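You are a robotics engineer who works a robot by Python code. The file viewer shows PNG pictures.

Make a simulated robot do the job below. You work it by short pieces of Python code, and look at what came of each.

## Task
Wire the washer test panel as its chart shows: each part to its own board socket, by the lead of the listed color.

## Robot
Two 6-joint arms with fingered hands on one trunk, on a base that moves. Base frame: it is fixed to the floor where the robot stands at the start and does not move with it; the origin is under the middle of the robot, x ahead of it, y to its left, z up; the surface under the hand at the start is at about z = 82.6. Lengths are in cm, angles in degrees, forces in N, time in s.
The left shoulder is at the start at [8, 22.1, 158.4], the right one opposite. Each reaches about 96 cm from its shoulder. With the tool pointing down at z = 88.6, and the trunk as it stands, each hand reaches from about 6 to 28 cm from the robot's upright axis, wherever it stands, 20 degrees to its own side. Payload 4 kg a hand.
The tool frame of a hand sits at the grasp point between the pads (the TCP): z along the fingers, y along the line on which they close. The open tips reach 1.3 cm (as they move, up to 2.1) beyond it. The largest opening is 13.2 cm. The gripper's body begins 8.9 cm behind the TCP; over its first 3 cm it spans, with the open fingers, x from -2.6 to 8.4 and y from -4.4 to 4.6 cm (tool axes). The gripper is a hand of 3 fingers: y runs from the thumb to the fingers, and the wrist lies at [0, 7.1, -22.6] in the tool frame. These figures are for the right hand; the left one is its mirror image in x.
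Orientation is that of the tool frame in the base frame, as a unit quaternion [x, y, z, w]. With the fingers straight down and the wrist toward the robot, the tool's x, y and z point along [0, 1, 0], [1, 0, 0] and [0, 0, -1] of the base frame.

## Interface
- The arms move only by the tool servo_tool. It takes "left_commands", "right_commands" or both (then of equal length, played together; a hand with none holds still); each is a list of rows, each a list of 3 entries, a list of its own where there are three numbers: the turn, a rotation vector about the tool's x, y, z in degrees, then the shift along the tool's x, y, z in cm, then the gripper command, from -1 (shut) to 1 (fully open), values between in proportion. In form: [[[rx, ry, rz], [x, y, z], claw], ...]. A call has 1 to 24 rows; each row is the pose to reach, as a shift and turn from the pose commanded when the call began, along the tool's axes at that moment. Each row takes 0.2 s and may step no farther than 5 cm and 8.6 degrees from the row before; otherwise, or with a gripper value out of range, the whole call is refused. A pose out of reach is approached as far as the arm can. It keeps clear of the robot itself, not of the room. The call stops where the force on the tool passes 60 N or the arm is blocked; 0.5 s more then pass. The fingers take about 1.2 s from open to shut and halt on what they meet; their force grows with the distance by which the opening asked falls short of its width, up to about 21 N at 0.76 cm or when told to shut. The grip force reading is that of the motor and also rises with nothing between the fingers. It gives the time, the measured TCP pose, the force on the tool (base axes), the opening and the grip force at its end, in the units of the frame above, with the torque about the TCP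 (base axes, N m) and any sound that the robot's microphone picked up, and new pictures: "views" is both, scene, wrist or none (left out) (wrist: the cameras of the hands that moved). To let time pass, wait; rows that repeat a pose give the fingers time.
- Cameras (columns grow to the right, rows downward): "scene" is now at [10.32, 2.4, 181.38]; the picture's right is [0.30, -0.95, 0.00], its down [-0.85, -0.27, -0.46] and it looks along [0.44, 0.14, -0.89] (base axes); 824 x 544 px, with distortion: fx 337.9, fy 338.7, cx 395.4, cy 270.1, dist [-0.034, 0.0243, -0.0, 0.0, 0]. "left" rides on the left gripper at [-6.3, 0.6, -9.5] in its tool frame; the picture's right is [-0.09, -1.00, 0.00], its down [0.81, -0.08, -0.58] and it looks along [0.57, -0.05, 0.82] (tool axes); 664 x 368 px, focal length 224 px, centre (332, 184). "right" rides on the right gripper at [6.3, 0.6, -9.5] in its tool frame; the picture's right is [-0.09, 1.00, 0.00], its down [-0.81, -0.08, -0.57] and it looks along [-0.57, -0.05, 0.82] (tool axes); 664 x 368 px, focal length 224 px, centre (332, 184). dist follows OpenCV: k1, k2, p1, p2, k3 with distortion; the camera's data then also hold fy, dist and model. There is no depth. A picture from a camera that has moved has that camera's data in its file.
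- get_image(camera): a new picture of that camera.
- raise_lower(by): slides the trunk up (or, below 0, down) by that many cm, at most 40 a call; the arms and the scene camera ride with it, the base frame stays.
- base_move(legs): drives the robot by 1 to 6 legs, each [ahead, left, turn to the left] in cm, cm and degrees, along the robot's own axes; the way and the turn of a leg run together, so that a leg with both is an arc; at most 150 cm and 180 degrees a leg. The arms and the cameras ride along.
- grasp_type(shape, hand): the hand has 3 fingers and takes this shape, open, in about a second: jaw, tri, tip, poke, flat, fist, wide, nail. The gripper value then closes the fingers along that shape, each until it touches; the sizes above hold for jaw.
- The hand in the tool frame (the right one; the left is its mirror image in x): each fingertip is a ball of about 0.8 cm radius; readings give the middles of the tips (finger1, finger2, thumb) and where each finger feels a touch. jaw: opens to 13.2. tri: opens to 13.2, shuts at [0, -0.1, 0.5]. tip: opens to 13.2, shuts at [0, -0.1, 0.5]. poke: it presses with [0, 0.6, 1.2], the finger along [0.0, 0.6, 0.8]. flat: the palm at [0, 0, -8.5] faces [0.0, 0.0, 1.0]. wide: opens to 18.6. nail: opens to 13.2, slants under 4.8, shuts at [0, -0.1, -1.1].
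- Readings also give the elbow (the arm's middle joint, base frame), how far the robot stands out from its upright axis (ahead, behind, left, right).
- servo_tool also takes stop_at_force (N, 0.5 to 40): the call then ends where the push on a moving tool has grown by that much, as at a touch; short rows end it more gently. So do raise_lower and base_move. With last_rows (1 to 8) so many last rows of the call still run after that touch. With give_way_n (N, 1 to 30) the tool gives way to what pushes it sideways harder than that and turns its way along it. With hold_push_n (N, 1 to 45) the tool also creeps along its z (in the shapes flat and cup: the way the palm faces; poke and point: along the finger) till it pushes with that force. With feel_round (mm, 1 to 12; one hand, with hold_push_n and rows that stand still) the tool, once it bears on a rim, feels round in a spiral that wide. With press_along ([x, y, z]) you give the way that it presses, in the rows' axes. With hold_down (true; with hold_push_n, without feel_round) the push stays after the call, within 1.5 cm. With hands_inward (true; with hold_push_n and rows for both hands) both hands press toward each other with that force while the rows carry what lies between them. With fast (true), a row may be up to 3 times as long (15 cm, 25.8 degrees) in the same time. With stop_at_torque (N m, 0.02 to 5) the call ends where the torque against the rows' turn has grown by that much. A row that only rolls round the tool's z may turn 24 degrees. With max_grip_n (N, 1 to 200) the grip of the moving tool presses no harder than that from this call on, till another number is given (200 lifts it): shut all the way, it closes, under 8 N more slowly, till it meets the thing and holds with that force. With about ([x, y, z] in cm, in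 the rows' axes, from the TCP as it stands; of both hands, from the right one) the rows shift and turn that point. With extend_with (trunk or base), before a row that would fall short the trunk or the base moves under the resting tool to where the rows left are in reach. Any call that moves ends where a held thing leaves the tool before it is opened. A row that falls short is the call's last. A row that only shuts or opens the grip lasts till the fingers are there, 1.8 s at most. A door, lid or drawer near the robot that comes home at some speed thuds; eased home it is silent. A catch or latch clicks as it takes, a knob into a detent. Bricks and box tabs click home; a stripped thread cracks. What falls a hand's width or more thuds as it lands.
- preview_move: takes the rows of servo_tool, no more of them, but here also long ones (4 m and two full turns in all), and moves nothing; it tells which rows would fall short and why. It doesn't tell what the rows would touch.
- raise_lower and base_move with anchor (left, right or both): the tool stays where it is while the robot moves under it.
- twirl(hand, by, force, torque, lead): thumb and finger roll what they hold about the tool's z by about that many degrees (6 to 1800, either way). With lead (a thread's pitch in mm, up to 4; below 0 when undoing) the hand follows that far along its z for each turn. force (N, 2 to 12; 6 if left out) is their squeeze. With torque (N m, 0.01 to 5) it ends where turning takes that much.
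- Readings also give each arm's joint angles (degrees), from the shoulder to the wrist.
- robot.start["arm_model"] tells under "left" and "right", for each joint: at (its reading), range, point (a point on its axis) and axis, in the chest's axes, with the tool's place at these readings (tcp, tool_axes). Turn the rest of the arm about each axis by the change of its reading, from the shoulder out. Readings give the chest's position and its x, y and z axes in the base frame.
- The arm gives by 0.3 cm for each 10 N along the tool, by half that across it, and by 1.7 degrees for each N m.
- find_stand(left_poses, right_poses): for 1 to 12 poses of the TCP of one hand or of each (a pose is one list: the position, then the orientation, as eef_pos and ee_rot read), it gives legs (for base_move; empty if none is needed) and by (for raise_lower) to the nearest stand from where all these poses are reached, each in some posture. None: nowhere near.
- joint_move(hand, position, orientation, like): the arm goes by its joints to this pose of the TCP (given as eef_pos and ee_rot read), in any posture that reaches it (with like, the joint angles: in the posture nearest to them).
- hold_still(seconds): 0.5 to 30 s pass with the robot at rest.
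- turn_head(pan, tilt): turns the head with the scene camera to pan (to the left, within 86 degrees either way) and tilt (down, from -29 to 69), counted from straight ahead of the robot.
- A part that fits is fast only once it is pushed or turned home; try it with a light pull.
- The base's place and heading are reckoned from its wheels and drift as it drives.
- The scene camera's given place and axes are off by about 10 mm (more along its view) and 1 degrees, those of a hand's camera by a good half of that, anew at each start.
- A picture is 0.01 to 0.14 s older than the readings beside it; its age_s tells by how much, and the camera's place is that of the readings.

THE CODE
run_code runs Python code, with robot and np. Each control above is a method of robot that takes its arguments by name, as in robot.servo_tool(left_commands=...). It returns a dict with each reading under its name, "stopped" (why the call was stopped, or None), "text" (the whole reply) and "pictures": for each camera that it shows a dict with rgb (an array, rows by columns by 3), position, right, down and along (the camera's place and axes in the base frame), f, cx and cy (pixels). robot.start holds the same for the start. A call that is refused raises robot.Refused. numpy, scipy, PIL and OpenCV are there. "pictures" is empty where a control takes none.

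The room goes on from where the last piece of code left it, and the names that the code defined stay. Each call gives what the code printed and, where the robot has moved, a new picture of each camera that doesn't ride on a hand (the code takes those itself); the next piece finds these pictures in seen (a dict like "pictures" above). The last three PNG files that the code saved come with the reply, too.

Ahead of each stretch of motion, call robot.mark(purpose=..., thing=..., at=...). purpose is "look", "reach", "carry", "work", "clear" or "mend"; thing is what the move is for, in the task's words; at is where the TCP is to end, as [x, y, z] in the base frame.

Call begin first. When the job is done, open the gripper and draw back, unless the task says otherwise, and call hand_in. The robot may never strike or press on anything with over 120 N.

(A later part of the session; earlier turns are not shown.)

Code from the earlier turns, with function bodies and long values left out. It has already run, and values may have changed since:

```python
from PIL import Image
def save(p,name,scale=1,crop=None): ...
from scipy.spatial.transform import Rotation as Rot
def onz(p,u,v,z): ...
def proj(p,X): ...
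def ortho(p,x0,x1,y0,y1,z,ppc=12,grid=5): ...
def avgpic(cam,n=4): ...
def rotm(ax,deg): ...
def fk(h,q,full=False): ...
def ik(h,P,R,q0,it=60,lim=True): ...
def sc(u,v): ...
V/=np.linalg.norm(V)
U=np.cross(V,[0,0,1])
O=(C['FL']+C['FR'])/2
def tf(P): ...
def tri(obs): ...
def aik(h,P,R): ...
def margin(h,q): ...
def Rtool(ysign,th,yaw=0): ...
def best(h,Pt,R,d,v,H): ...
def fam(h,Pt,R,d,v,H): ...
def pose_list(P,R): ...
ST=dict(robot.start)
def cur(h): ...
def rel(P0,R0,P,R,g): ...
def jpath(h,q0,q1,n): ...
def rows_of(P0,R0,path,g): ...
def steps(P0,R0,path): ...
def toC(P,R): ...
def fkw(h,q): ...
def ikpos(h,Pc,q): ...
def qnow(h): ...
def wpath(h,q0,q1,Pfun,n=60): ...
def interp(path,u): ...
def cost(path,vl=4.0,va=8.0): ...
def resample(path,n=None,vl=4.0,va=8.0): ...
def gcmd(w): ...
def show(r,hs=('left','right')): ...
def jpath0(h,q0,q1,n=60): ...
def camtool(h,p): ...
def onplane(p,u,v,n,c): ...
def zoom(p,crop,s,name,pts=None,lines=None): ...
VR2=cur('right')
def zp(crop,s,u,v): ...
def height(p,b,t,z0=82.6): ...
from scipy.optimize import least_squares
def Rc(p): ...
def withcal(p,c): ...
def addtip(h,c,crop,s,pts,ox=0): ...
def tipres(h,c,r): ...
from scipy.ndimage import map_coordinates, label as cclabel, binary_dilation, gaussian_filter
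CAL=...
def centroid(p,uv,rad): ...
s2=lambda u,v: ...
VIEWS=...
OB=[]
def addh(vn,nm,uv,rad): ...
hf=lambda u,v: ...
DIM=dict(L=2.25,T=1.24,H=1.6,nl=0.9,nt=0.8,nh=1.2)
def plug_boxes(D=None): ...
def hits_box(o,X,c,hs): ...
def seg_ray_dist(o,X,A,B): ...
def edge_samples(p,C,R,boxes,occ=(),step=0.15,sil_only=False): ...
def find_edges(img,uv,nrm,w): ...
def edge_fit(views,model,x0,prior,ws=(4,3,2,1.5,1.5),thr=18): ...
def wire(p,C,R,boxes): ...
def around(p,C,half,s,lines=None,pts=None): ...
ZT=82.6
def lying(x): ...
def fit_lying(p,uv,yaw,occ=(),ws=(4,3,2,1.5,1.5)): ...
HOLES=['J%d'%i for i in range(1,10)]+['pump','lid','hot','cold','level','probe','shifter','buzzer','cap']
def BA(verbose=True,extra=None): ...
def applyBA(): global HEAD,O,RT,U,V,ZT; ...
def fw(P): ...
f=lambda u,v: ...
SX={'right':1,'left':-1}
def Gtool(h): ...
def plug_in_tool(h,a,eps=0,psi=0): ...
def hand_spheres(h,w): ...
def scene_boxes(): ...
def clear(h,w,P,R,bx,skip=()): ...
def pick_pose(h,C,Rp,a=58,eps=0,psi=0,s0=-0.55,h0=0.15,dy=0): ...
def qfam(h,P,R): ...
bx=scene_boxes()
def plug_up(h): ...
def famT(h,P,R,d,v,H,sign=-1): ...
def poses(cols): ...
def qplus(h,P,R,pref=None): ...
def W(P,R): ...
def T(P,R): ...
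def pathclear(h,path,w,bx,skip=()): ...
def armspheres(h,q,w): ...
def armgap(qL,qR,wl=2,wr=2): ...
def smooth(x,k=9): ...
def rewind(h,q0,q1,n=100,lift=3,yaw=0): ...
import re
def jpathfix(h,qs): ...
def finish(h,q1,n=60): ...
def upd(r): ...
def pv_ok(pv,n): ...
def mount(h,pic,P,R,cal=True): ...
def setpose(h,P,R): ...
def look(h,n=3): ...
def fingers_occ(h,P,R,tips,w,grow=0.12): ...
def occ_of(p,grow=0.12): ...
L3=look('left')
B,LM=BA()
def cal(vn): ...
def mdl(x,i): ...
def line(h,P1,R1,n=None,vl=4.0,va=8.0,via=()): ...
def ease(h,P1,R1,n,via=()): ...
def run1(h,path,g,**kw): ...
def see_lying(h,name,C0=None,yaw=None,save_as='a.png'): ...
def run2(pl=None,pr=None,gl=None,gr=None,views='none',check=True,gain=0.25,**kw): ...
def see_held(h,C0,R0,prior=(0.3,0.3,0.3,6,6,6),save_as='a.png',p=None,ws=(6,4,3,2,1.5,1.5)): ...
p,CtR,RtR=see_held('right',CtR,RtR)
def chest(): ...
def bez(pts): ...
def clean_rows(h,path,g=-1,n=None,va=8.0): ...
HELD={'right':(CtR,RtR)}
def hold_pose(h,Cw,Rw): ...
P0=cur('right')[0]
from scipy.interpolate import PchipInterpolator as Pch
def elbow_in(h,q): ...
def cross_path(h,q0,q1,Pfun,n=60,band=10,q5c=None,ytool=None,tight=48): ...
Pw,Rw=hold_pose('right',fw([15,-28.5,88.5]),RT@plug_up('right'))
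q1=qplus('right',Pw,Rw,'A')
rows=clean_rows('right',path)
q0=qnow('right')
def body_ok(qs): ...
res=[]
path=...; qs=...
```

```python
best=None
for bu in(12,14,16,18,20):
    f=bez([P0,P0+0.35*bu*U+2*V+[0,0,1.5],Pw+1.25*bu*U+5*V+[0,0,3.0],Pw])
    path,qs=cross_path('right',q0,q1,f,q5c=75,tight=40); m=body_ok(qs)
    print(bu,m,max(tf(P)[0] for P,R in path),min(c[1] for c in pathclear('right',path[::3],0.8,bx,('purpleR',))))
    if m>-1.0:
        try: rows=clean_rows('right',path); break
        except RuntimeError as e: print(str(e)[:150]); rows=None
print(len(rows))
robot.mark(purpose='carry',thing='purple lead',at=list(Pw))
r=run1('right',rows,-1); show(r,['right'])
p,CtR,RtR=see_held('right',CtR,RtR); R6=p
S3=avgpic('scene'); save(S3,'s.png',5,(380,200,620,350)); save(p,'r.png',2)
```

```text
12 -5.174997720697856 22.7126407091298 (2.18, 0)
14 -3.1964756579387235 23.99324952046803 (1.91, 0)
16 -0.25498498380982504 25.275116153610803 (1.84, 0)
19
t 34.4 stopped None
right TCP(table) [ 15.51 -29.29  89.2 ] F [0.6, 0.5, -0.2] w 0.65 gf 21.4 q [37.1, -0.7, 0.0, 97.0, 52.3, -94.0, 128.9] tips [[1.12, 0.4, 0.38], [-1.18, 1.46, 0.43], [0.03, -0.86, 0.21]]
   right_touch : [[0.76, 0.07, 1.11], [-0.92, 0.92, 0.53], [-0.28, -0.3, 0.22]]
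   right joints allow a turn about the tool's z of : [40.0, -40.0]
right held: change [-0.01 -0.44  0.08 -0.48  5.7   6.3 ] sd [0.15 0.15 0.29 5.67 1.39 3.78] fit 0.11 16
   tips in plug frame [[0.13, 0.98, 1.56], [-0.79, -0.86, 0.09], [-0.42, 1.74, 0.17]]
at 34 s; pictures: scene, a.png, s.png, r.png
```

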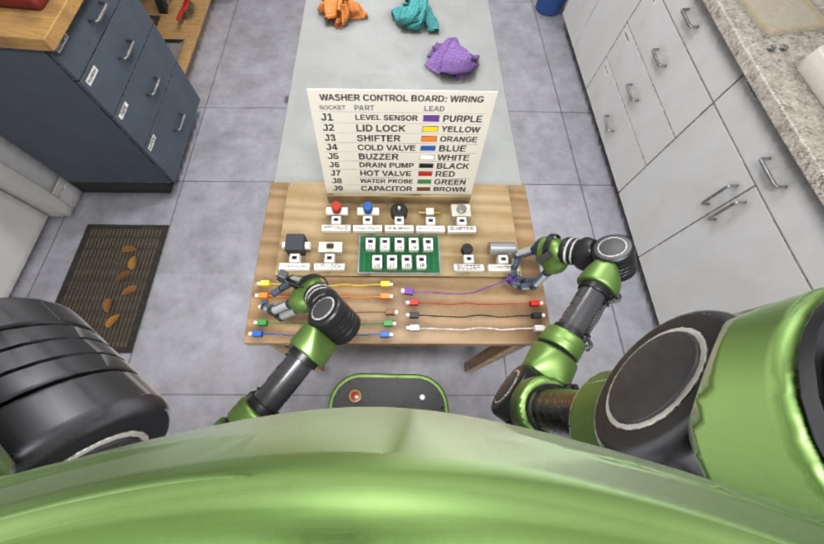

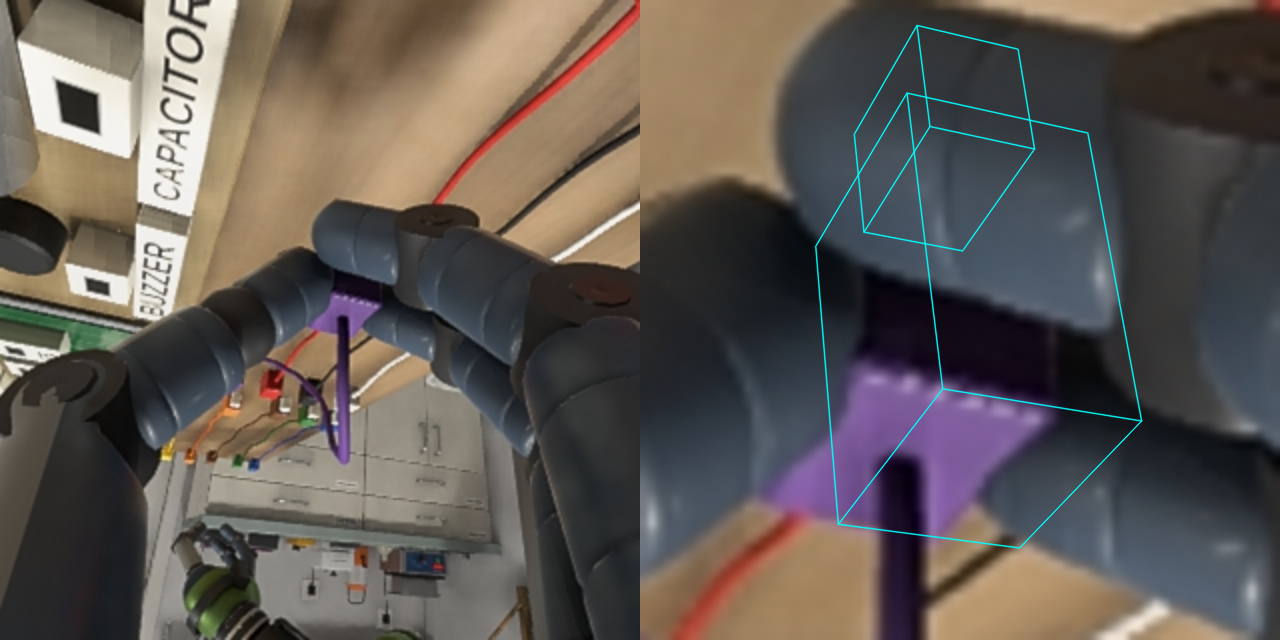

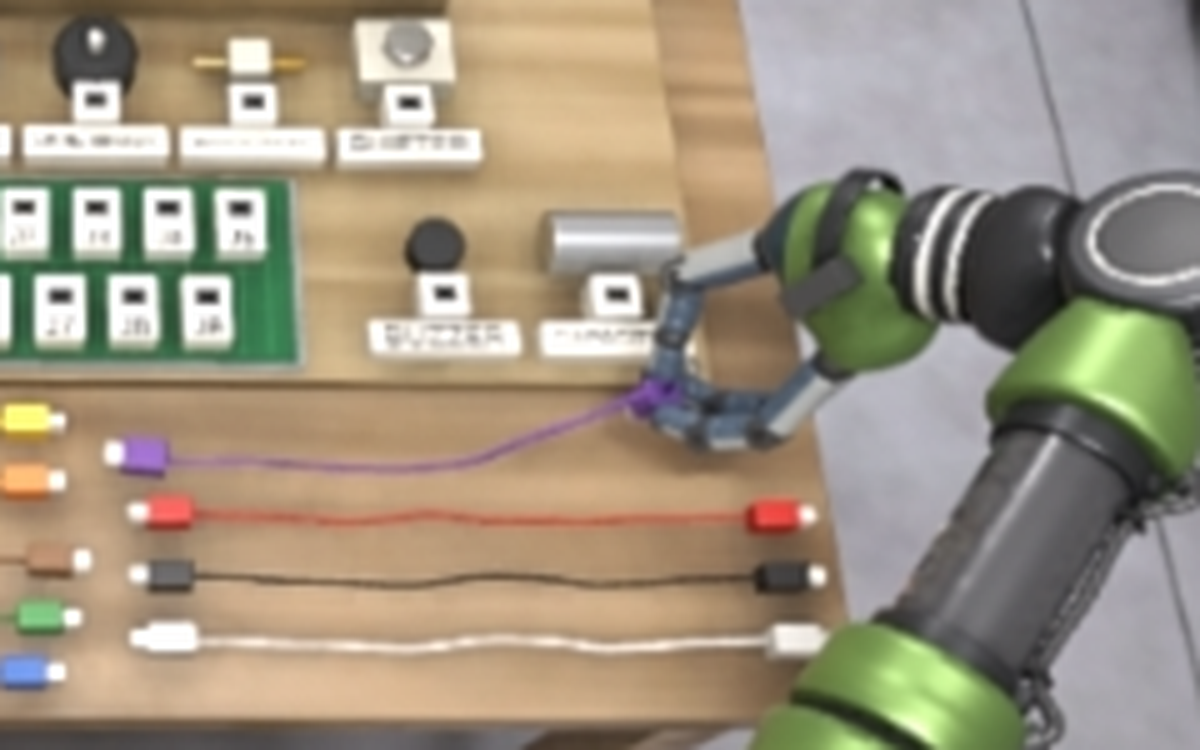

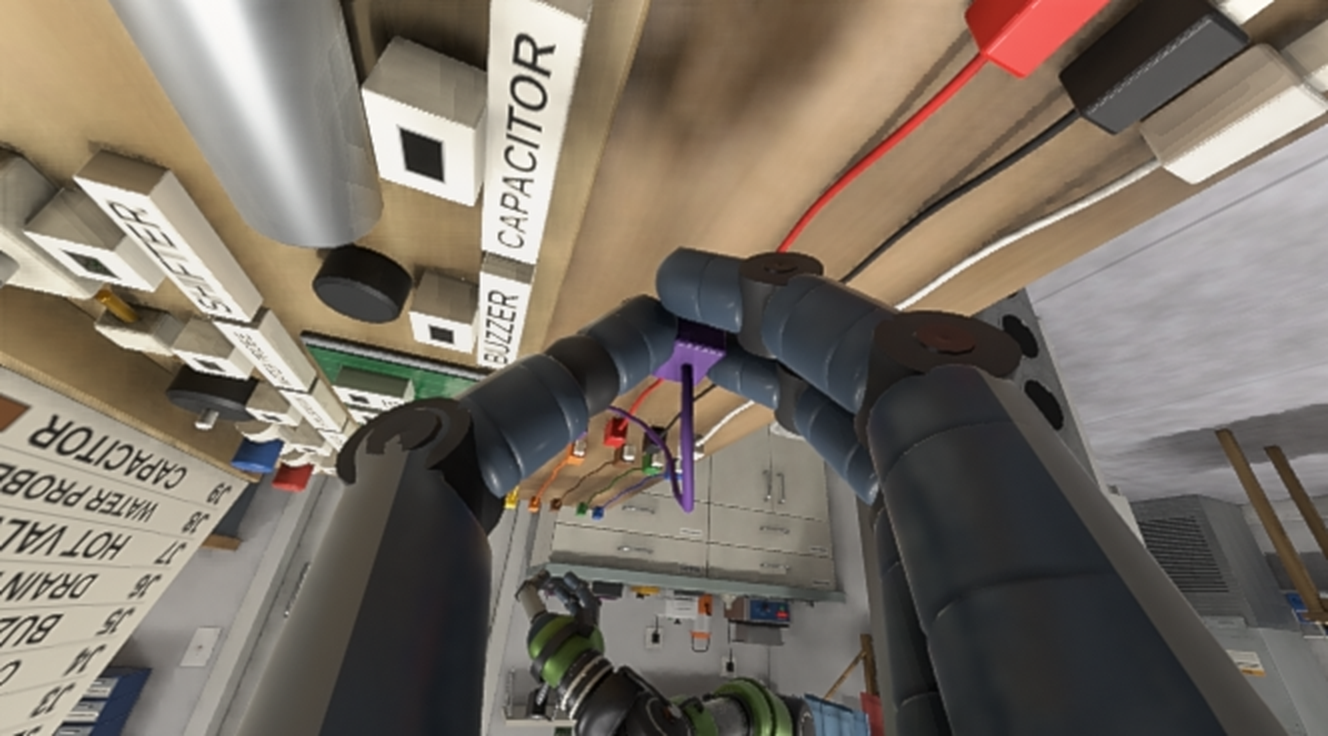

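```python
def dims_for(wide):
    D=dict(DIM)
    if wide: D.update(T=DIM['H'],H=DIM['T'],nt=DIM['nh'],nh=DIM['nt'])
    return D
WIDE={'left':False,'right':False}; H0={'left':0.18,'right':0.18}
def rear_edges(p,C,R,D,w):
    img=p['rgb'].astype(float); hs=np.array([D['L'],D['T'],D['H']])/2; smp=lambda Q:np.stack([map_coordinates(img[...,c],[Q[...,1],Q[...,0]],order=1,mode='nearest') for c in range(3)],-1)
    seeds=np.array([[-1,a,b] for a,b in((0.55,-0.5),(-0.55,-0.5),(0.55,0),(-0.55,0),(0.5,0.45),(-0.5,0.45),(0,0.5))])
    col=np.median(smp(proj(p,C+(seeds*hs)@R.T)),0); cen=proj(p,C+R@(hs*[-1,0,0]))[0]
    U_=[];AX=[]
    for t in np.linspace(-0.8,0.8,11):
        for u,ax in(([-1,t,1],1),([-1,t,-1],1),([-1,1,t],2),([-1,-1,t],2)):
            if u[2]==-1 and abs(t)<0.3: continue
            U_.append(u);AX.append(np.eye(3)[ax])
    U_=np.array(U_);AX=np.array(AX); X=C+(U_*hs)@R.T; ok=np.ones(len(X),bool)
    A,B_,r_=occ_of(p,0.0)[6]; ok&=seg_ray_dist(p['position'],X,A,B_)>0.78
    uv=proj(p,X); tg=proj(p,X+0.01*AX@R.T)-uv; tg/=np.linalg.norm(tg,axis=1)[:,None]; nr=np.stack([-tg[:,1],tg[:,0]],1); nr*=np.sign(((uv-cen)*nr).sum(1))[:,None]
    ts=np.arange(-w-1,w+2.01,0.2); prof=sum(smp(uv[:,None]+nr[:,None]*ts[None,:,None]+k*tg[:,None]) for k in(-0.6,0,0.6))/3
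    out=[]
    for k in np.nonzero(ok)[0]:
        dd=prof[k]-col
        if U_[k][2]==1: dd=np.minimum(dd,0)   # the bevel's glint counts as face
        dist=np.linalg.norm(dd,axis=1); thr=max(14,0.16*np.linalg.norm(col))
        ins=np.nonzero(dist[:int((w+1)/0.2)+int(w/0.2)]<thr*0.8)[0]
        if not len(ins): continue
        j=ins[0]
        while j<len(ts) and dist[j]<thr: j+=1
        if j>=len(ts)-7: continue
        oc=prof[k,j+5:j+9].mean(0); ic=prof[k,max(j-9,ins[0]):max(j-5,ins[0]+1)].mean(0)
        if U_[k][2]==1: ic=col
        dv=oc-ic
        if np.linalg.norm(dv)<thr: continue
        f=np.clip((prof[k]-ic)@dv/(dv@dv),0,1); a,b=max(j-6,0),j+6; t=ts[a]-0.1+0.2*(1-f[a:b]).sum()
        out.append((U_[k]*hs,uv[k]+nr[k]*t,nr[k]))
    return [np.array(x) for x in zip(*out)]
def held_res(h,Ct,Rt,tips,D):
    lo=1 if h=='right' else 0
    lo=int(np.argmin(tips[:2,0]*SX[h])); f=(tips[lo]-Ct)@Rt; t=(tips[2]-Ct)@Rt
    return np.array([(f[1]+t[1])/2/0.05,(f[0]-t[0])/0.14,(f[2]-t[2])/0.14,((f[2]+t[2])/2-H0[h])/0.12])
def see_held(h,p=None,save_as='a.png',ws=(4,3,2,2),upd_=True,init=None):
    p=p or look(h); P,R=p['tcp']; C0,R0=init or HELD[h]; D=dims_for(WIDE[h]); x=np.zeros(6)
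    pose=lambda x:(C0+R0@x[:3],R0@Rot.from_rotvec(x[3:],degrees=True).as_matrix())
    for w in ws:
        Ct,Rt=pose(x); L_,E,N=rear_edges(p,P+R@Ct,R@Rt,D,w)
        def res(x):
            Ct,Rt=pose(x); return np.r_[((proj(p,P+(Ct+L_@Rt.T)@R.T)-E)*N).sum(1)/0.4,held_res(h,Ct,Rt,p['tips'],D),x/[0.4,0.4,0.4,12,12,12]]
        s=least_squares(res,x,loss='soft_l1' if w>2 else 'cauchy'); x=s.x
    Ct,Rt=pose(x); sd=np.sqrt(np.diag(np.linalg.inv(s.jac.T@s.jac)))
    q=np.array([SX[h]*0.906,0.423,0]); a=np.degrees(np.arctan2(Rt[2,0],Rt[:,0]@q))
    print(h,'held: change',x,'sd',sd,'n',len(E),'med px',round(np.median(np.abs(s.fun[:len(E)]))*0.4,2),'a',round(a,1)); print('   tips in plug frame',((p['tips']-Ct)@Rt).round(2).tolist(),'nose tip in tool',Ct+Rt[:,0]*2.07)
    if upd_: HELD[h]=(Ct,Rt)
    C,Rw=P+R@Ct,R@Rt; im=around(p,C-Rw[:,0]*0.5,32,10,wire(p,C,Rw,plug_boxes(D)),E)
    if save_as: Image.fromarray(np.hstack([zoom(p,(172,24,492,344),2,None),im])).save(save_as)
    p['im']=im
    return p
see_held('right',R6)
# this view for the calibration
VIEWS['R6']=('right',2,R6['raw'])
for n in('cap','buzzer','shifter','probe'):
    uv=proj(R6,fw(LM[n]))[0]; c=centroid(R6,uv,{'cap':24,'buzzer':12,'shifter':16,'probe':12}[n]); print(n,uv,c)
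    if c is not None and np.linalg.norm(c-uv)<7: OB.append(('R6',n,c))
S3c=withcal(S3,CAL['scene'])
for wide in(0,1):
    D=dims_for(wide); X=onz(S3c,*zp((380,200),5,143,457),ZT+0.75)
    x,info=edge_fit([(S3c,())],lambda x,i:(np.array([x[0],x[1],ZT+D['H']/2]),rotm([0,0,1],x[2]),plug_boxes(D)),[X[0],X[1],HEAD+90],np.array([.5,.5,8]),(2,1.5,1.5)); print(wide,tf([x[0],x[1],0]),x[2]-HEAD,info['med'])
```

```text
right held: change [ 0.24 -0.13 -0.46  1.96  8.23  4.88] sd [0.12 0.1  0.23 1.23 1.35 1.47] n 37 med px 0.21 a 71.4
   tips in plug frame [[-0.3, 0.78, 2.03], [-1.12, -1.15, 0.61], [-0.81, 1.46, 0.58]] nose tip in tool [-0.03  0.05  3.36]
cap [210.01  74.77] [210.88  77.01]
buzzer [220.61 165.98] [220.35 166.85]
shifter [ 45.04 130.72] [ 45.12 131.75]
probe [105.1  181.78] [104.57 182.29]
0 [13.85 -2.51  0.  ] 86.1854684855695 0.1591957280644896
1 [13.78 -2.51  0.  ] 84.11290378696316 0.08566742658982408
at 34 s; pictures: a.png
```

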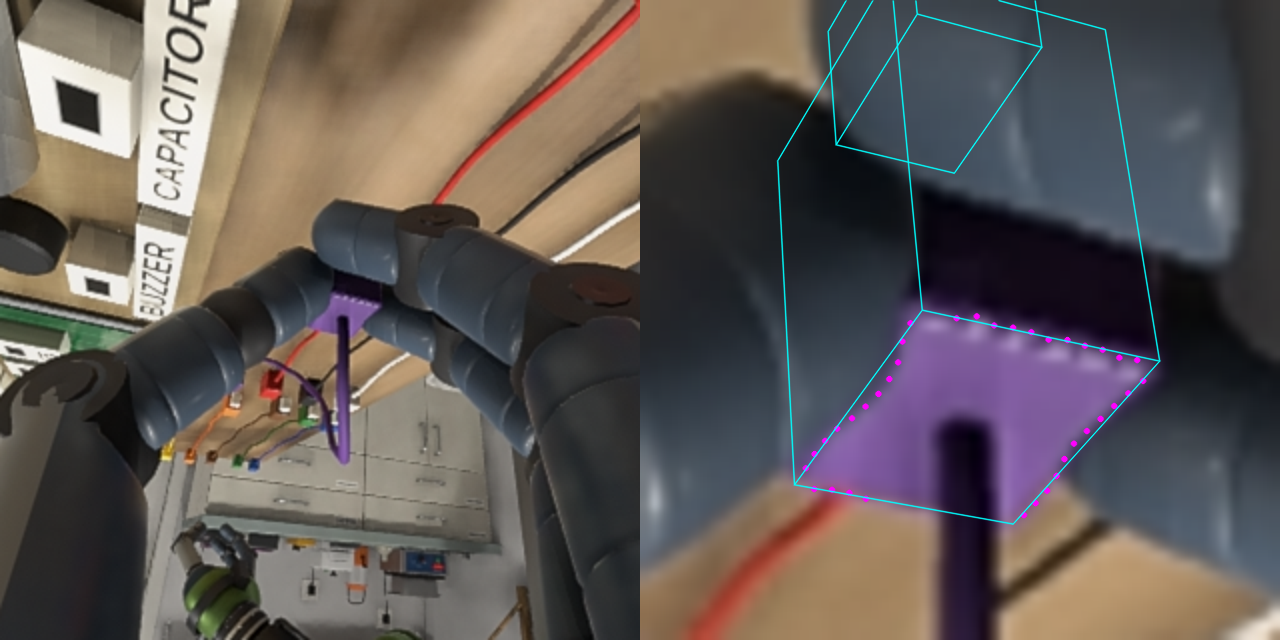

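```python
import inspect
def rear_edges(p,C,R,D,w):
    img=p['rgb'].astype(float); hs=np.array([D['L'],D['T'],D['H']])/2; smp=lambda Q:np.stack([map_coordinates(img[...,c],[Q[...,1],Q[...,0]],order=1,mode='nearest') for c in range(3)],-1)
    seeds=np.array([[-1,a,b] for a,b in((0.55,-0.5),(-0.55,-0.5),(0.5,0),(-0.5,0),(0.5,0.45),(-0.5,0.45),(0,0.5))])
    col=np.median(smp(proj(p,C+(seeds*hs)@R.T)),0); cen=proj(p,C+R@(hs*[-1,0,0]))[0]
    U_=[];AX=[]
    for t in np.linspace(-0.8,0.8,11):
        for u,ax in(([-1,t,1],1),([-1,t,-1],1)): U_.append(u);AX.append(np.eye(3)[ax])
    for t in(-0.85,-0.75,-0.65,-0.55,-0.45,0.72,0.82):
        for sg in(1,-1): U_.append([-1,sg,t]);AX.append(np.eye(3)[2])
    U_=np.array(U_,float);AX=np.array(AX); X=C+(U_*hs)@R.T; ok=np.ones(len(X),bool)
    A,B_,r_=occ_of(p,0.0)[6]; ok&=seg_ray_dist(p['position'],X,A,B_)>0.86
    uv=proj(p,X); tg=proj(p,X+0.01*AX@R.T)-uv; tg/=np.linalg.norm(tg,axis=1)[:,None]; nr=np.stack([-tg[:,1],tg[:,0]],1); nr*=np.sign(((uv-cen)*nr).sum(1))[:,None]
    ts=np.arange(-w-1,w+2.01,0.2); prof=sum(smp(uv[:,None]+nr[:,None]*ts[None,:,None]+k*tg[:,None]) for k in(-0.6,0,0.6))/3
    out=[]
    for k in np.nonzero(ok)[0]:
        dd=prof[k]-col
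        if U_[k][2]>0.7: dd=np.minimum(dd,0)   # the bevel's glint counts as face
        dist=np.linalg.norm(dd,axis=1); thr=max(14,0.16*np.linalg.norm(col))
        ins=np.nonzero(dist[:int((w+1)/0.2)+int(w/0.2)]<thr*0.8)[0]
        if not len(ins): continue
        j=ins[0]
        while j<len(ts) and dist[j]<thr: j+=1
        if j>=len(ts)-7: continue
        oc=prof[k,j+5:j+9].mean(0); ic=prof[k,max(j-9,ins[0]):max(j-5,ins[0]+1)].mean(0)
        if U_[k][2]>0.7: ic=col
        dv=oc-ic
        if np.linalg.norm(dv)<thr: continue
        f=np.clip((prof[k]-ic)@dv/(dv@dv),0,1); a,b=max(j-6,0),j+6; t=ts[a]-0.1+0.2*(1-f[a:b]).sum()
        out.append((U_[k]*hs,uv[k]+nr[k]*t,nr[k]))
    return [np.array(x) for x in zip(*out)]
B,LM=BA(); applyBA()
R6=look('right',4); see_held('right',R6)
for n in HOLES: print(n,LM[n],end='; ')
```

```text
right [-0.33  0.51  0.65 -0.58 -0.19 -0.56] +- [0.03 0.04 0.06 0.13 0.11 0.11]
left [-0.47  0.13 -0.05 -0.59 -0.18  0.51] +- [0.05 0.06 0.07 0.21 0.19 0.15]
scene [ 0.28  0.72 -0.28 -0.96  0.57 -1.37] +- [0.4  0.41 0.17 0.25 0.23 0.14]
st1 [ 48.73  13.11 -14.69   0.06] +- [0.09 0.11 0.2  0.06]
st2 [ 48.94  13.06 -14.97  -0.  ] +- [0.06 0.09 0.18 0.  ]
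z [82.21 85.47 85.55 83.16] +- [0.07 0.15 0.06 0.09]
r [0.83] +- [0.01]
L1 rms 0.22 [ 0.02  0.02  0.   -0.05  0.01  0.09]
L2 rms 0.14 [ 0.01 -0.02 -0.03  0.03  0.02 -0.04]
L3 rms 0.11 [-0.01 -0.    0.    0.   -0.01 -0.03]
R0 rms 0.17 [-0.02 -0.02  0.01  0.05 -0.08  0.03]
R1 rms 0.17 [ 0.    0.02  0.01 -0.05 -0.01 -0.1 ]
R2 rms 0.09 [-0.01  0.1  -0.   -0.13 -0.02  0.08]
R3 rms 0.24 [ 0.07 -0.07 -0.    0.09  0.09  0.  ]
R6 rms 0.03 [ 0.   -0.02 -0.02  0.02  0.06 -0.04]
S1 rms 0.12 [ 0.01  0.02 -0.04 -0.05  0.01 -0.06]
S2 rms 0.13 [-0.01 -0.01  0.03  0.03  0.    0.03]
right held: change [-0.03 -0.    0.03 -0.33  0.11 -1.49] sd [0.1  0.09 0.15 0.93 0.97 1.19] n 29 med px 0.08 a 71.7
   tips in plug frame [[-0.29, 0.77, 2.0], [-1.06, -1.18, 0.57], [-0.81, 1.44, 0.56]] nose tip in tool [-0.05  0.11  3.33]
J1 [27.55  8.01 85.47]; J2 [27.55  4.01 85.47]; J3 [27.55 -0.   85.47]; J4 [27.55 -4.01 85.47]; J5 [27.55 -8.01 85.47]; J6 [22.13  6.01 85.47]; J7 [22.13  2.   85.47]; J8 [22.13 -2.   85.47]; J9 [22.13 -6.01 85.47]; pump [22.46 28.46 85.55]; lid [22.4  18.98 85.55]; hot [34.46 17.97 85.55]; cold [34.43  8.99 85.55]; level [34.42 -0.01 85.55]; probe [34.42 -9.02 85.55]; shifter [ 34.41 -18.02  85.55]; buzzer [ 22.38 -19.02  85.55]; cap [ 22.36 -28.53  85.55];
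at 34 s; pictures: a.png
```

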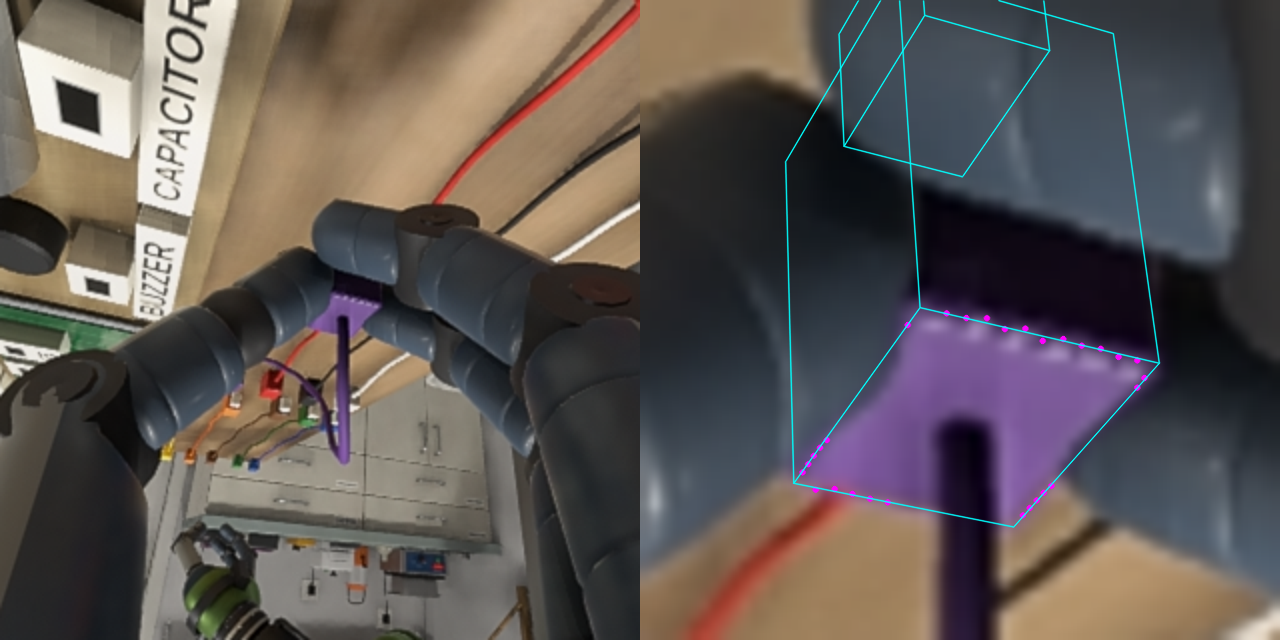

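```python
def see_held(h,p=None,save_as='a.png',ws=(4,3,2,2),upd_=True,init=None):
    p=p or look(h); P,R=p['tcp']; C0,R0=init or HELD[h]; D=dims_for(WIDE[h]); x=np.zeros(7)
    pose=lambda x:(C0+R0@x[:3],R0@Rot.from_rotvec(x[3:6],degrees=True).as_matrix())
    for w in ws:
        Ct,Rt=pose(x); k=0.965+x[6]; L_,E,N=rear_edges(p,P+R@Ct,R@Rt,dict(D,T=D['T']*k,H=D['H']*k),w); L_=L_/[1,k,k]
        def res(x):
            Ct,Rt=pose(x); k=0.965+x[6]; e=((proj(p,P+(Ct+(L_*[1,k,k])@Rt.T)@R.T)-E)*N).sum(1)/0.45
            e=np.sign(e)*np.sqrt(np.log1p(e*e) if w<=2 else 2*(np.sqrt(1+e*e)-1))
            return np.r_[e,held_res(h,Ct,Rt,p['tips'],D),x/[0.5,0.5,0.5,15,15,15,0.015]]
        s=least_squares(res,x+1e-4); x=s.x
    Ct,Rt=pose(x); sd=np.sqrt(np.diag(np.linalg.inv(s.jac.T@s.jac)))
    q=np.array([SX[h]*0.906,0.423,0]); a=np.degrees(np.arctan2(Rt[2,0],Rt[:,0]@q))
    print(h,'held: change',x[:6],'scale %.3f'%(0.965+x[6]),'sd',sd[:6],'n',len(E),'med px',round(np.median(np.abs(s.fun[:len(E)]))*0.45,2),'a',round(a,1)); print('   tips in plug frame',((p['tips']-Ct)@Rt).round(2).tolist(),'nose tip in tool',Ct+Rt[:,0]*2.07)
    if upd_: HELD[h]=(Ct,Rt)
    C,Rw=P+R@Ct,R@Rt; im=around(p,C-Rw[:,0]*0.5,32,10,wire(p,C,Rw,plug_boxes(D)),E)
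    if save_as: Image.fromarray(np.hstack([zoom(p,(172,24,492,344),2,None),im])).save(save_as)
    p['im']=im; p['rear']=(L_*[1,0.965+x[6],0.965+x[6]],E,N)
    return p
see_held('right',R6,save_as=None)
# fixed regular layout of the sockets
for n in HOLES:
    u,v,z=LM[n]; LM[n]=np.array([27.55 if n in HOLES[:5] else 22.13 if n[0]=='J' else 22.4 if u<30 else 34.42,round(v*2)/2,85.54])
HOLEPOS={n:LM[n].copy() for n in HOLES}; print({n:v[1] for n,v in HOLEPOS.items()})
belL,belR=cur('left'),cur('right'); odo0=np.array(ST['robot x, y, heading']); ch0=np.array(ST['chest position'])
robot.mark(purpose='carry',thing='purple lead',at=list(belR[0]-3.5*V))
r=upd(robot.base_move(legs=[[0.07,-3.5,0]])); show(r); print(odo0,r['robot x, y, heading'],ch0,r['chest position'],r['chest axes'])
print(cur('left')[0]-belL[0],cur('right')[0]-belR[0])
S4=avgpic('scene',4); save(S4,'s.png',5,(370,200,610,350))
```

```text
right held: change [-0.22  0.13  0.27  0.34  0.51 -0.74] scale 0.958 sd [0.05 0.04 0.07 0.89 0.9  1.  ] n 30 med px 0.09 a 72.2
   tips in plug frame [[-0.1, 0.64, 1.73], [-0.83, -1.32, 0.3], [-0.61, 1.3, 0.27]] nose tip in tool [0.13 0.14 3.03]
{'J1': np.float64(8.0), 'J2': np.float64(4.0), 'J3': np.float64(0.0), 'J4': np.float64(-4.0), 'J5': np.float64(-8.0), 'J6': np.float64(6.0), 'J7': np.float64(2.0), 'J8': np.float64(-2.0), 'J9': np.float64(-6.0), 'pump': np.float64(28.5), 'lid': np.float64(19.0), 'hot': np.float64(18.0), 'cold': np.float64(9.0), 'level': np.float64(0.0), 'probe': np.float64(-9.0), 'shifter': np.float64(-18.0), 'buzzer': np.float64(-19.0), 'cap': np.float64(-28.5)}
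t 36.1 stopped None
left TCP(table) [ 8.08 26.14 93.58] F [-0.6, 0.0, -0.5] w 1.55 gf 0.0 q [-35.5, -26.8, 0.0, 117.8, 125.8, 76.1, 2.1] tips [[-1.17, 1.64, 0.47], [1.22, 1.6, 0.53], [-0.06, -1.66, 0.41]]
right TCP(table) [ 15.65 -32.87  89.05] F [-0.1, 0.4, 0.4] w 0.74 gf 21.3 q [37.1, -0.7, 0.0, 97.0, 52.3, -93.9, 129.0] tips [[1.21, 0.02, -0.12], [-1.21, 1.28, 0.4], [0.02, -0.91, 0.23]]
   right_touch : [None, [-0.89, 0.9, 0.41], [-0.23, -0.23, 0.29]]
[ 25.13  22.8  -16.1 ] [24.09, 19.1, -15.8] [ 25.24  22.65 146.11] [24.39, 19.32, 146.1] [[0.9612, -0.2759, -0.0009], [0.2759, 0.9612, -0.0006], [0.0011, 0.0003, 1.0]]
[-1.   -3.44 -0.13] [-0.79 -3.47 -0.15]
at 36 s; pictures: scene, s.png
```

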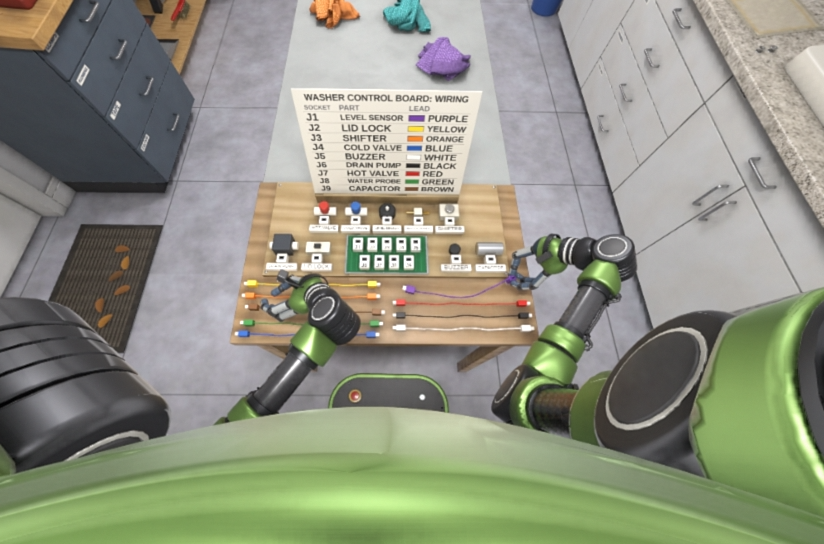

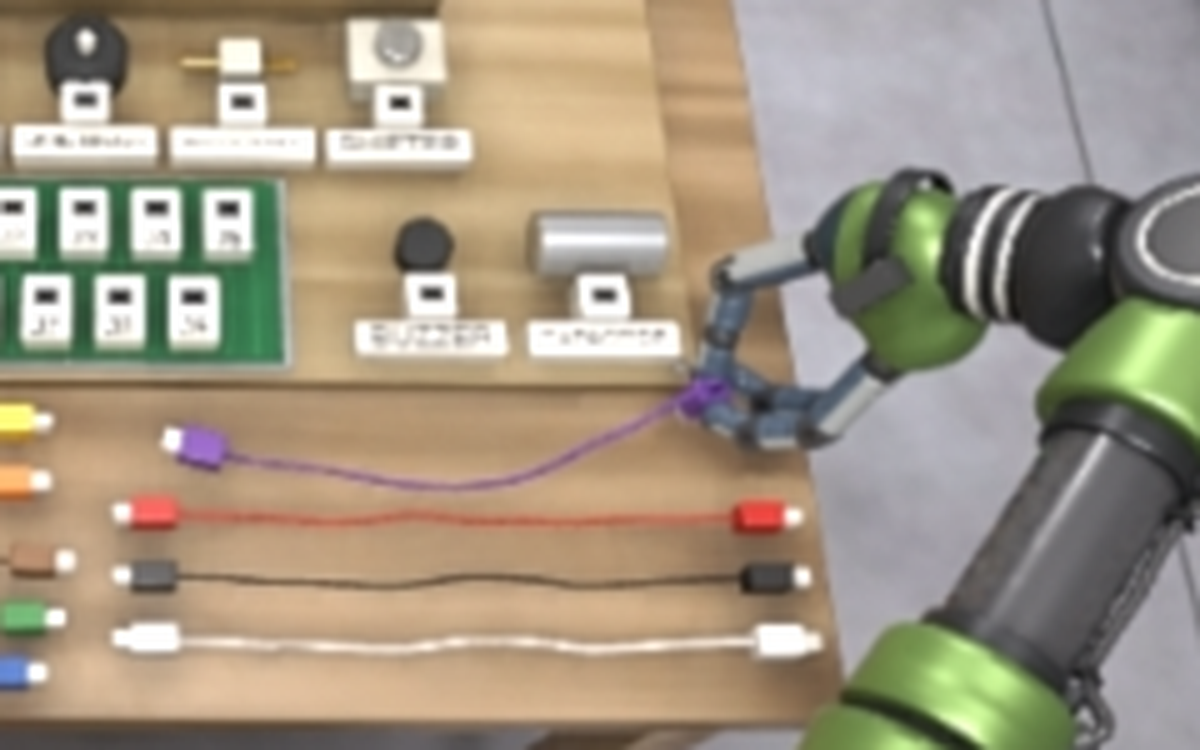

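```python
PM=dict(hu=0.48,hv=0.67,bv=1.28,bf=1.25,bb=1.2,jf=2.9,jb=1.1,lf=3.2,lb=1.3,lv=4.1,lz=-1.0,dj=0.0,duJ1=0.0,duJ2=0.0,duB=0.0)
def hole_xyz(n,M=None):
    M=M or PM; P=HOLEPOS[n].copy()
    if n[0]=='J': P[2]+=M['dj']; P[0]+=M['duJ1'] if n in HOLES[:5] else M['duJ2']
    elif P[0]>30: P[0]+=M['duB']
    return P
def panel_rects(M):
    out=[]
    for n in HOLES:
        u,v,z=hole_xyz(n,M); out.append((u-M['hu'],u+M['hu'],v-M['hv'],v+M['hv'],z))
        out.append((u-M['jf'],u+M['jb'],v-M['bv'],v+M['bv'],z) if n[0]=='J' else (u-M['bf'],u+M['bb'],v-M['bv'],v+M['bv'],z))
        out.append((u-M['lf'],u-M['lb'],v-M['lv'],v+M['lv'],z+M['lz']))
    return np.array(out)
def part_boxes():
    z=ZT+1; H=HOLEPOS; d={'pump':(1.9,6.6,2.5,5.0),'lid':(1.8,4.6,3.2,2.4),'hot':(1.7,4.2,3.1,4.6),'cold':(1.7,4.2,3.1,4.6),'level':(1.2,5.8,2.3,2.2),'probe':(1.5,3.6,3,2),'shifter':(1.7,5.4,2.7,3.4),'buzzer':(1.5,4.3,1.5,2.4),'cap':(1.5,4.9,3.5,3.4)}
    return {'P'+n:((H[n][0]+a,H[n][1]-w,0),(H[n][0]+b,H[n][1]+w,z+hh)) for n,(a,b,w,hh) in d.items()}
PLUGGED={}
def panel_samples(p,occ,maxd=34,solid=()):
    rc=panel_rects(PM); o=tf(p['position']); S=[]
    for i,r_ in enumerate(rc):
        n=HOLES[i//3]; kind=i%3
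        if kind==2 and n[0]=='J': continue
        if kind==0 and n in PLUGGED: continue
        c=np.array([(r_[0]+r_[1])/2,(r_[2]+r_[3])/2,r_[4]]); dist=np.linalg.norm(c-o)
        if dist>maxd or (o[2]-c[2])/dist<0.2: continue
        for t in np.linspace(0.2,0.8,(5,5,7)[kind]): S+=[(i,0,t,1),(i,1,t,1),(i,t,0,0),(i,t,1,0)]
    if not S: return None
    S=np.array(S); X=rect_pts(rc,S); ok=np.ones(len(S),bool)
    bxs=dict(scene_boxes()); bxs.update(part_boxes())
    for n in PLUGGED: u,v,z=HOLEPOS[n]; bxs['pl'+n]=((u-0.8,v-0.95,0),(u+0.8,v+0.95,z+2.5))
    for k,(lo,hi) in bxs.items():
        if k in('table','panel','pcb','chart'): continue
        lo=np.array(lo,float);hi=np.array(hi,float)
        if k in HOLES or k[1:] in HOLES and k[0]=='l': hi[2]-=0.12
        ok&=~hits_box(o,X,(lo+hi)/2,(hi-lo)/2)
    Xw=O+X@RT.T
    for A,B_,r_ in occ: ok&=seg_ray_dist(np.array(p['position']),Xw,A,B_)>r_
    return S[ok]
def rect_pts(rc,S):
    r_=rc[S[:,0].astype(int)]; return np.c_[r_[:,0]+(r_[:,1]-r_[:,0])*S[:,1],r_[:,2]+(r_[:,3]-r_[:,2])*S[:,2],r_[:,4]]
def panel_meas(p,S,w):
    img=p['rgb'].astype(float); X=O+rect_pts(panel_rects(PM),S)@RT.T; uv=proj(p,X)
    tg=proj(p,X+0.01*np.where(S[:,3:4]==1,V,U))-uv; tg/=np.linalg.norm(tg,axis=1)[:,None]; nr=np.stack([-tg[:,1],tg[:,0]],1)
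    cen=proj(p,O+rect_pts(panel_rects(PM),np.c_[S[:,0],np.full((len(S),2),0.5)])@RT.T); nr*=np.sign(((uv-cen)*nr).sum(1))[:,None]
    g=img.min(2); ts=np.arange(-w-1,w+1.01,0.25)
    prof=sum(map_coordinates(g,[(Q:=uv[:,None]+nr[:,None]*ts[None,:,None]+k*tg[:,None])[...,1],Q[...,0]],order=1,mode='nearest') for k in(-0.7,0,0.7))/3
    sg=np.where(S[:,0].astype(int)%3==0,1,-1)[:,None]; d=sg*((prof[:,8:]-prof[:,:-8])*0.5+prof[:,6:-2]-prof[:,2:-6]); t=ts[4:-4]
    i=np.argmax(d*np.exp(-0.5*(t/w)**2),1); off=[];st=[]
    for k,j in enumerate(i):
        while j+1<len(t) and d[k,j+1]>d[k,j]: j+=1
        while j>0 and d[k,j-1]>d[k,j]: j-=1
        a,b=max(0,j-3),min(len(t),j+4); ww=np.maximum(d[k,a:b]-0.6*d[k,j],0)+1e-9; off.append((ww*t[a:b]).sum()/ww.sum()); st.append(d[k,j]*(0<j<len(t)-1))
    ins=(uv[:,0]>4)&(uv[:,1]>4)&(uv[:,0]<img.shape[1]-5)&(uv[:,1]<img.shape[0]-5)&(np.abs(((uv-cen)*nr).sum(1))>1.5)&((X-p['position'])@p['along']>1)
    return uv+nr*np.array(off)[:,None],nr,np.clip((np.array(st)-25)/50,0,1)*ins*np.where(sg[:,0]>0,1,0.6)
def rob(e): return np.sign(e)*np.sqrt(np.log1p(e*e))
def locate(p,occ=None,ws=(6,4,2.5,2,1.5),prior=(0.25,0.25),maxd=34,verbose=True):
    """camera pose against the panel; returns the corrected picture"""
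    occ=occ_of(p) if occ is None else occ; x=np.zeros(6); sg=np.r_[[prior[0]]*3,[prior[1]]*3]
    for w in ws:
        q=withcal(p,x); S=panel_samples(q,occ,maxd); E,N,wt=panel_meas(q,S,w); X=O+rect_pts(panel_rects(PM),S)@RT.T; k=0.4*max(1,w/2)
        s=least_squares(lambda x:np.r_[wt*rob(((proj(withcal(p,x),X)-E)*N).sum(1)/k),x/sg],x+1e-5); x=s.x
    q=withcal(p,x); e=np.abs(((proj(q,X)-E)*N).sum(1))[wt>0.3]; q['pts']=E[wt>0.3]; q['S']=S; q['x']=x; q['meas']=(X,E,N,wt)
    if verbose: print('located: shift',RT.T@(q['position']-p['position']),'turn',x[3:],'n',len(e),'med px %.2f'%np.median(e),'sd',np.sqrt(np.diag(np.linalg.inv(s.jac.T@s.jac)))[:3])
    return q
def panel_lines(p,maxd=34):
    L=[];o=tf(p['position'])
    for i,(a,b,c,d_,z) in enumerate(panel_rects(PM)):
        if i%3==2 and HOLES[i//3][0]=='J' or np.linalg.norm(o-[a,c,z])>maxd: continue
        X=O+np.array([[a,c,z],[a,d_,z],[b,d_,z],[b,c,z]])@RT.T
        if ((X-p['position'])@p['along']).min()<1: continue
        uv=proj(p,X)
        if np.abs(uv).max()<1500: L+=[(uv[k],uv[(k+1)%4]) for k in range(4)]
    return L
# panel sizes from the close views taken before the side step
vs=[(cal('L3'),occ_of(L3)),(cal('R6'),occ_of(R6)),(cal('R2'),fingers_occ('right',*VR2,[[1.2,2.03,.5],[-1.2,2.03,.5],[0,-2.16,.4]],2.4))]
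keys=['hu','hv','bv','bf','bb','lf','lb','lv','lz']
for it in range(3):
    qs_=[locate(p,oc,ws=(3,2),prior=(0.1,0.15),verbose=it==2) for p,oc in vs]; ms=[panel_meas(q,q['S'],2.5) for q in qs_]
    def res(x):
        rc=panel_rects(dict(PM,**dict(zip(keys,x)))); return np.concatenate([wt*rob(((proj(withcal(q,x[9+6*i:15+6*i]),O+rect_pts(rc,q['S'])@RT.T)-E)*N).sum(1)/0.5) for i,(q,(E,N,wt)) in enumerate(zip(qs_,ms))]+[x[9:]/0.08])
    s=least_squares(res,np.r_[[PM[k] for k in keys],np.zeros(18)+1e-5]); PM.update(dict(zip(keys,s.x)))
print({k:round(v,3) for k,v in PM.items()})
Image.fromarray(np.vstack([zoom(q,(0,0,664,368),1.6,None,lines=panel_lines(q)) for q in qs_[:2]])).save('b.png')
R7=see_held('right')
```

```text
located: shift [-0.07  0.02  0.05] turn [-0.15 -0.04 -0.15] n 114 med px 0.09 sd [0.04 0.05 0.04]
located: shift [ 0.06 -0.04  0.02] turn [-0.05  0.11  0.02] n 244 med px 0.17 sd [0.01 0.02 0.02]
located: shift [ 0.    0.02 -0.01] turn [-0.01 -0.06 -0.03] n 121 med px 0.14 sd [0.04 0.04 0.05]
{'hu': np.float64(0.464), 'hv': np.float64(0.643), 'bv': np.float64(1.295), 'bf': np.float64(1.281), 'bb': np.float64(1.139), 'jf': 2.9, 'jb': 1.1, 'lf': np.float64(3.134), 'lb': np.float64(1.269), 'lv': np.float64(4.103), 'lz': np.float64(-0.863), 'dj': 0.0, 'duJ1': 0.0, 'duJ2': 0.0, 'duB': 0.0}
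right held: change [-0.03  0.04  0.01 -0.32 -0.02 -1.61] scale 0.954 sd [0.06 0.04 0.08 0.94 0.95 1.06] n 31 med px 0.1 a 72.3
   tips in plug frame [[-0.53, 1.03, 1.76], [-0.8, -1.23, 0.18], [-0.61, 1.28, 0.23]] nose tip in tool [0.12 0.16 3.  ]
at 36 s; pictures: b.png, a.png
```

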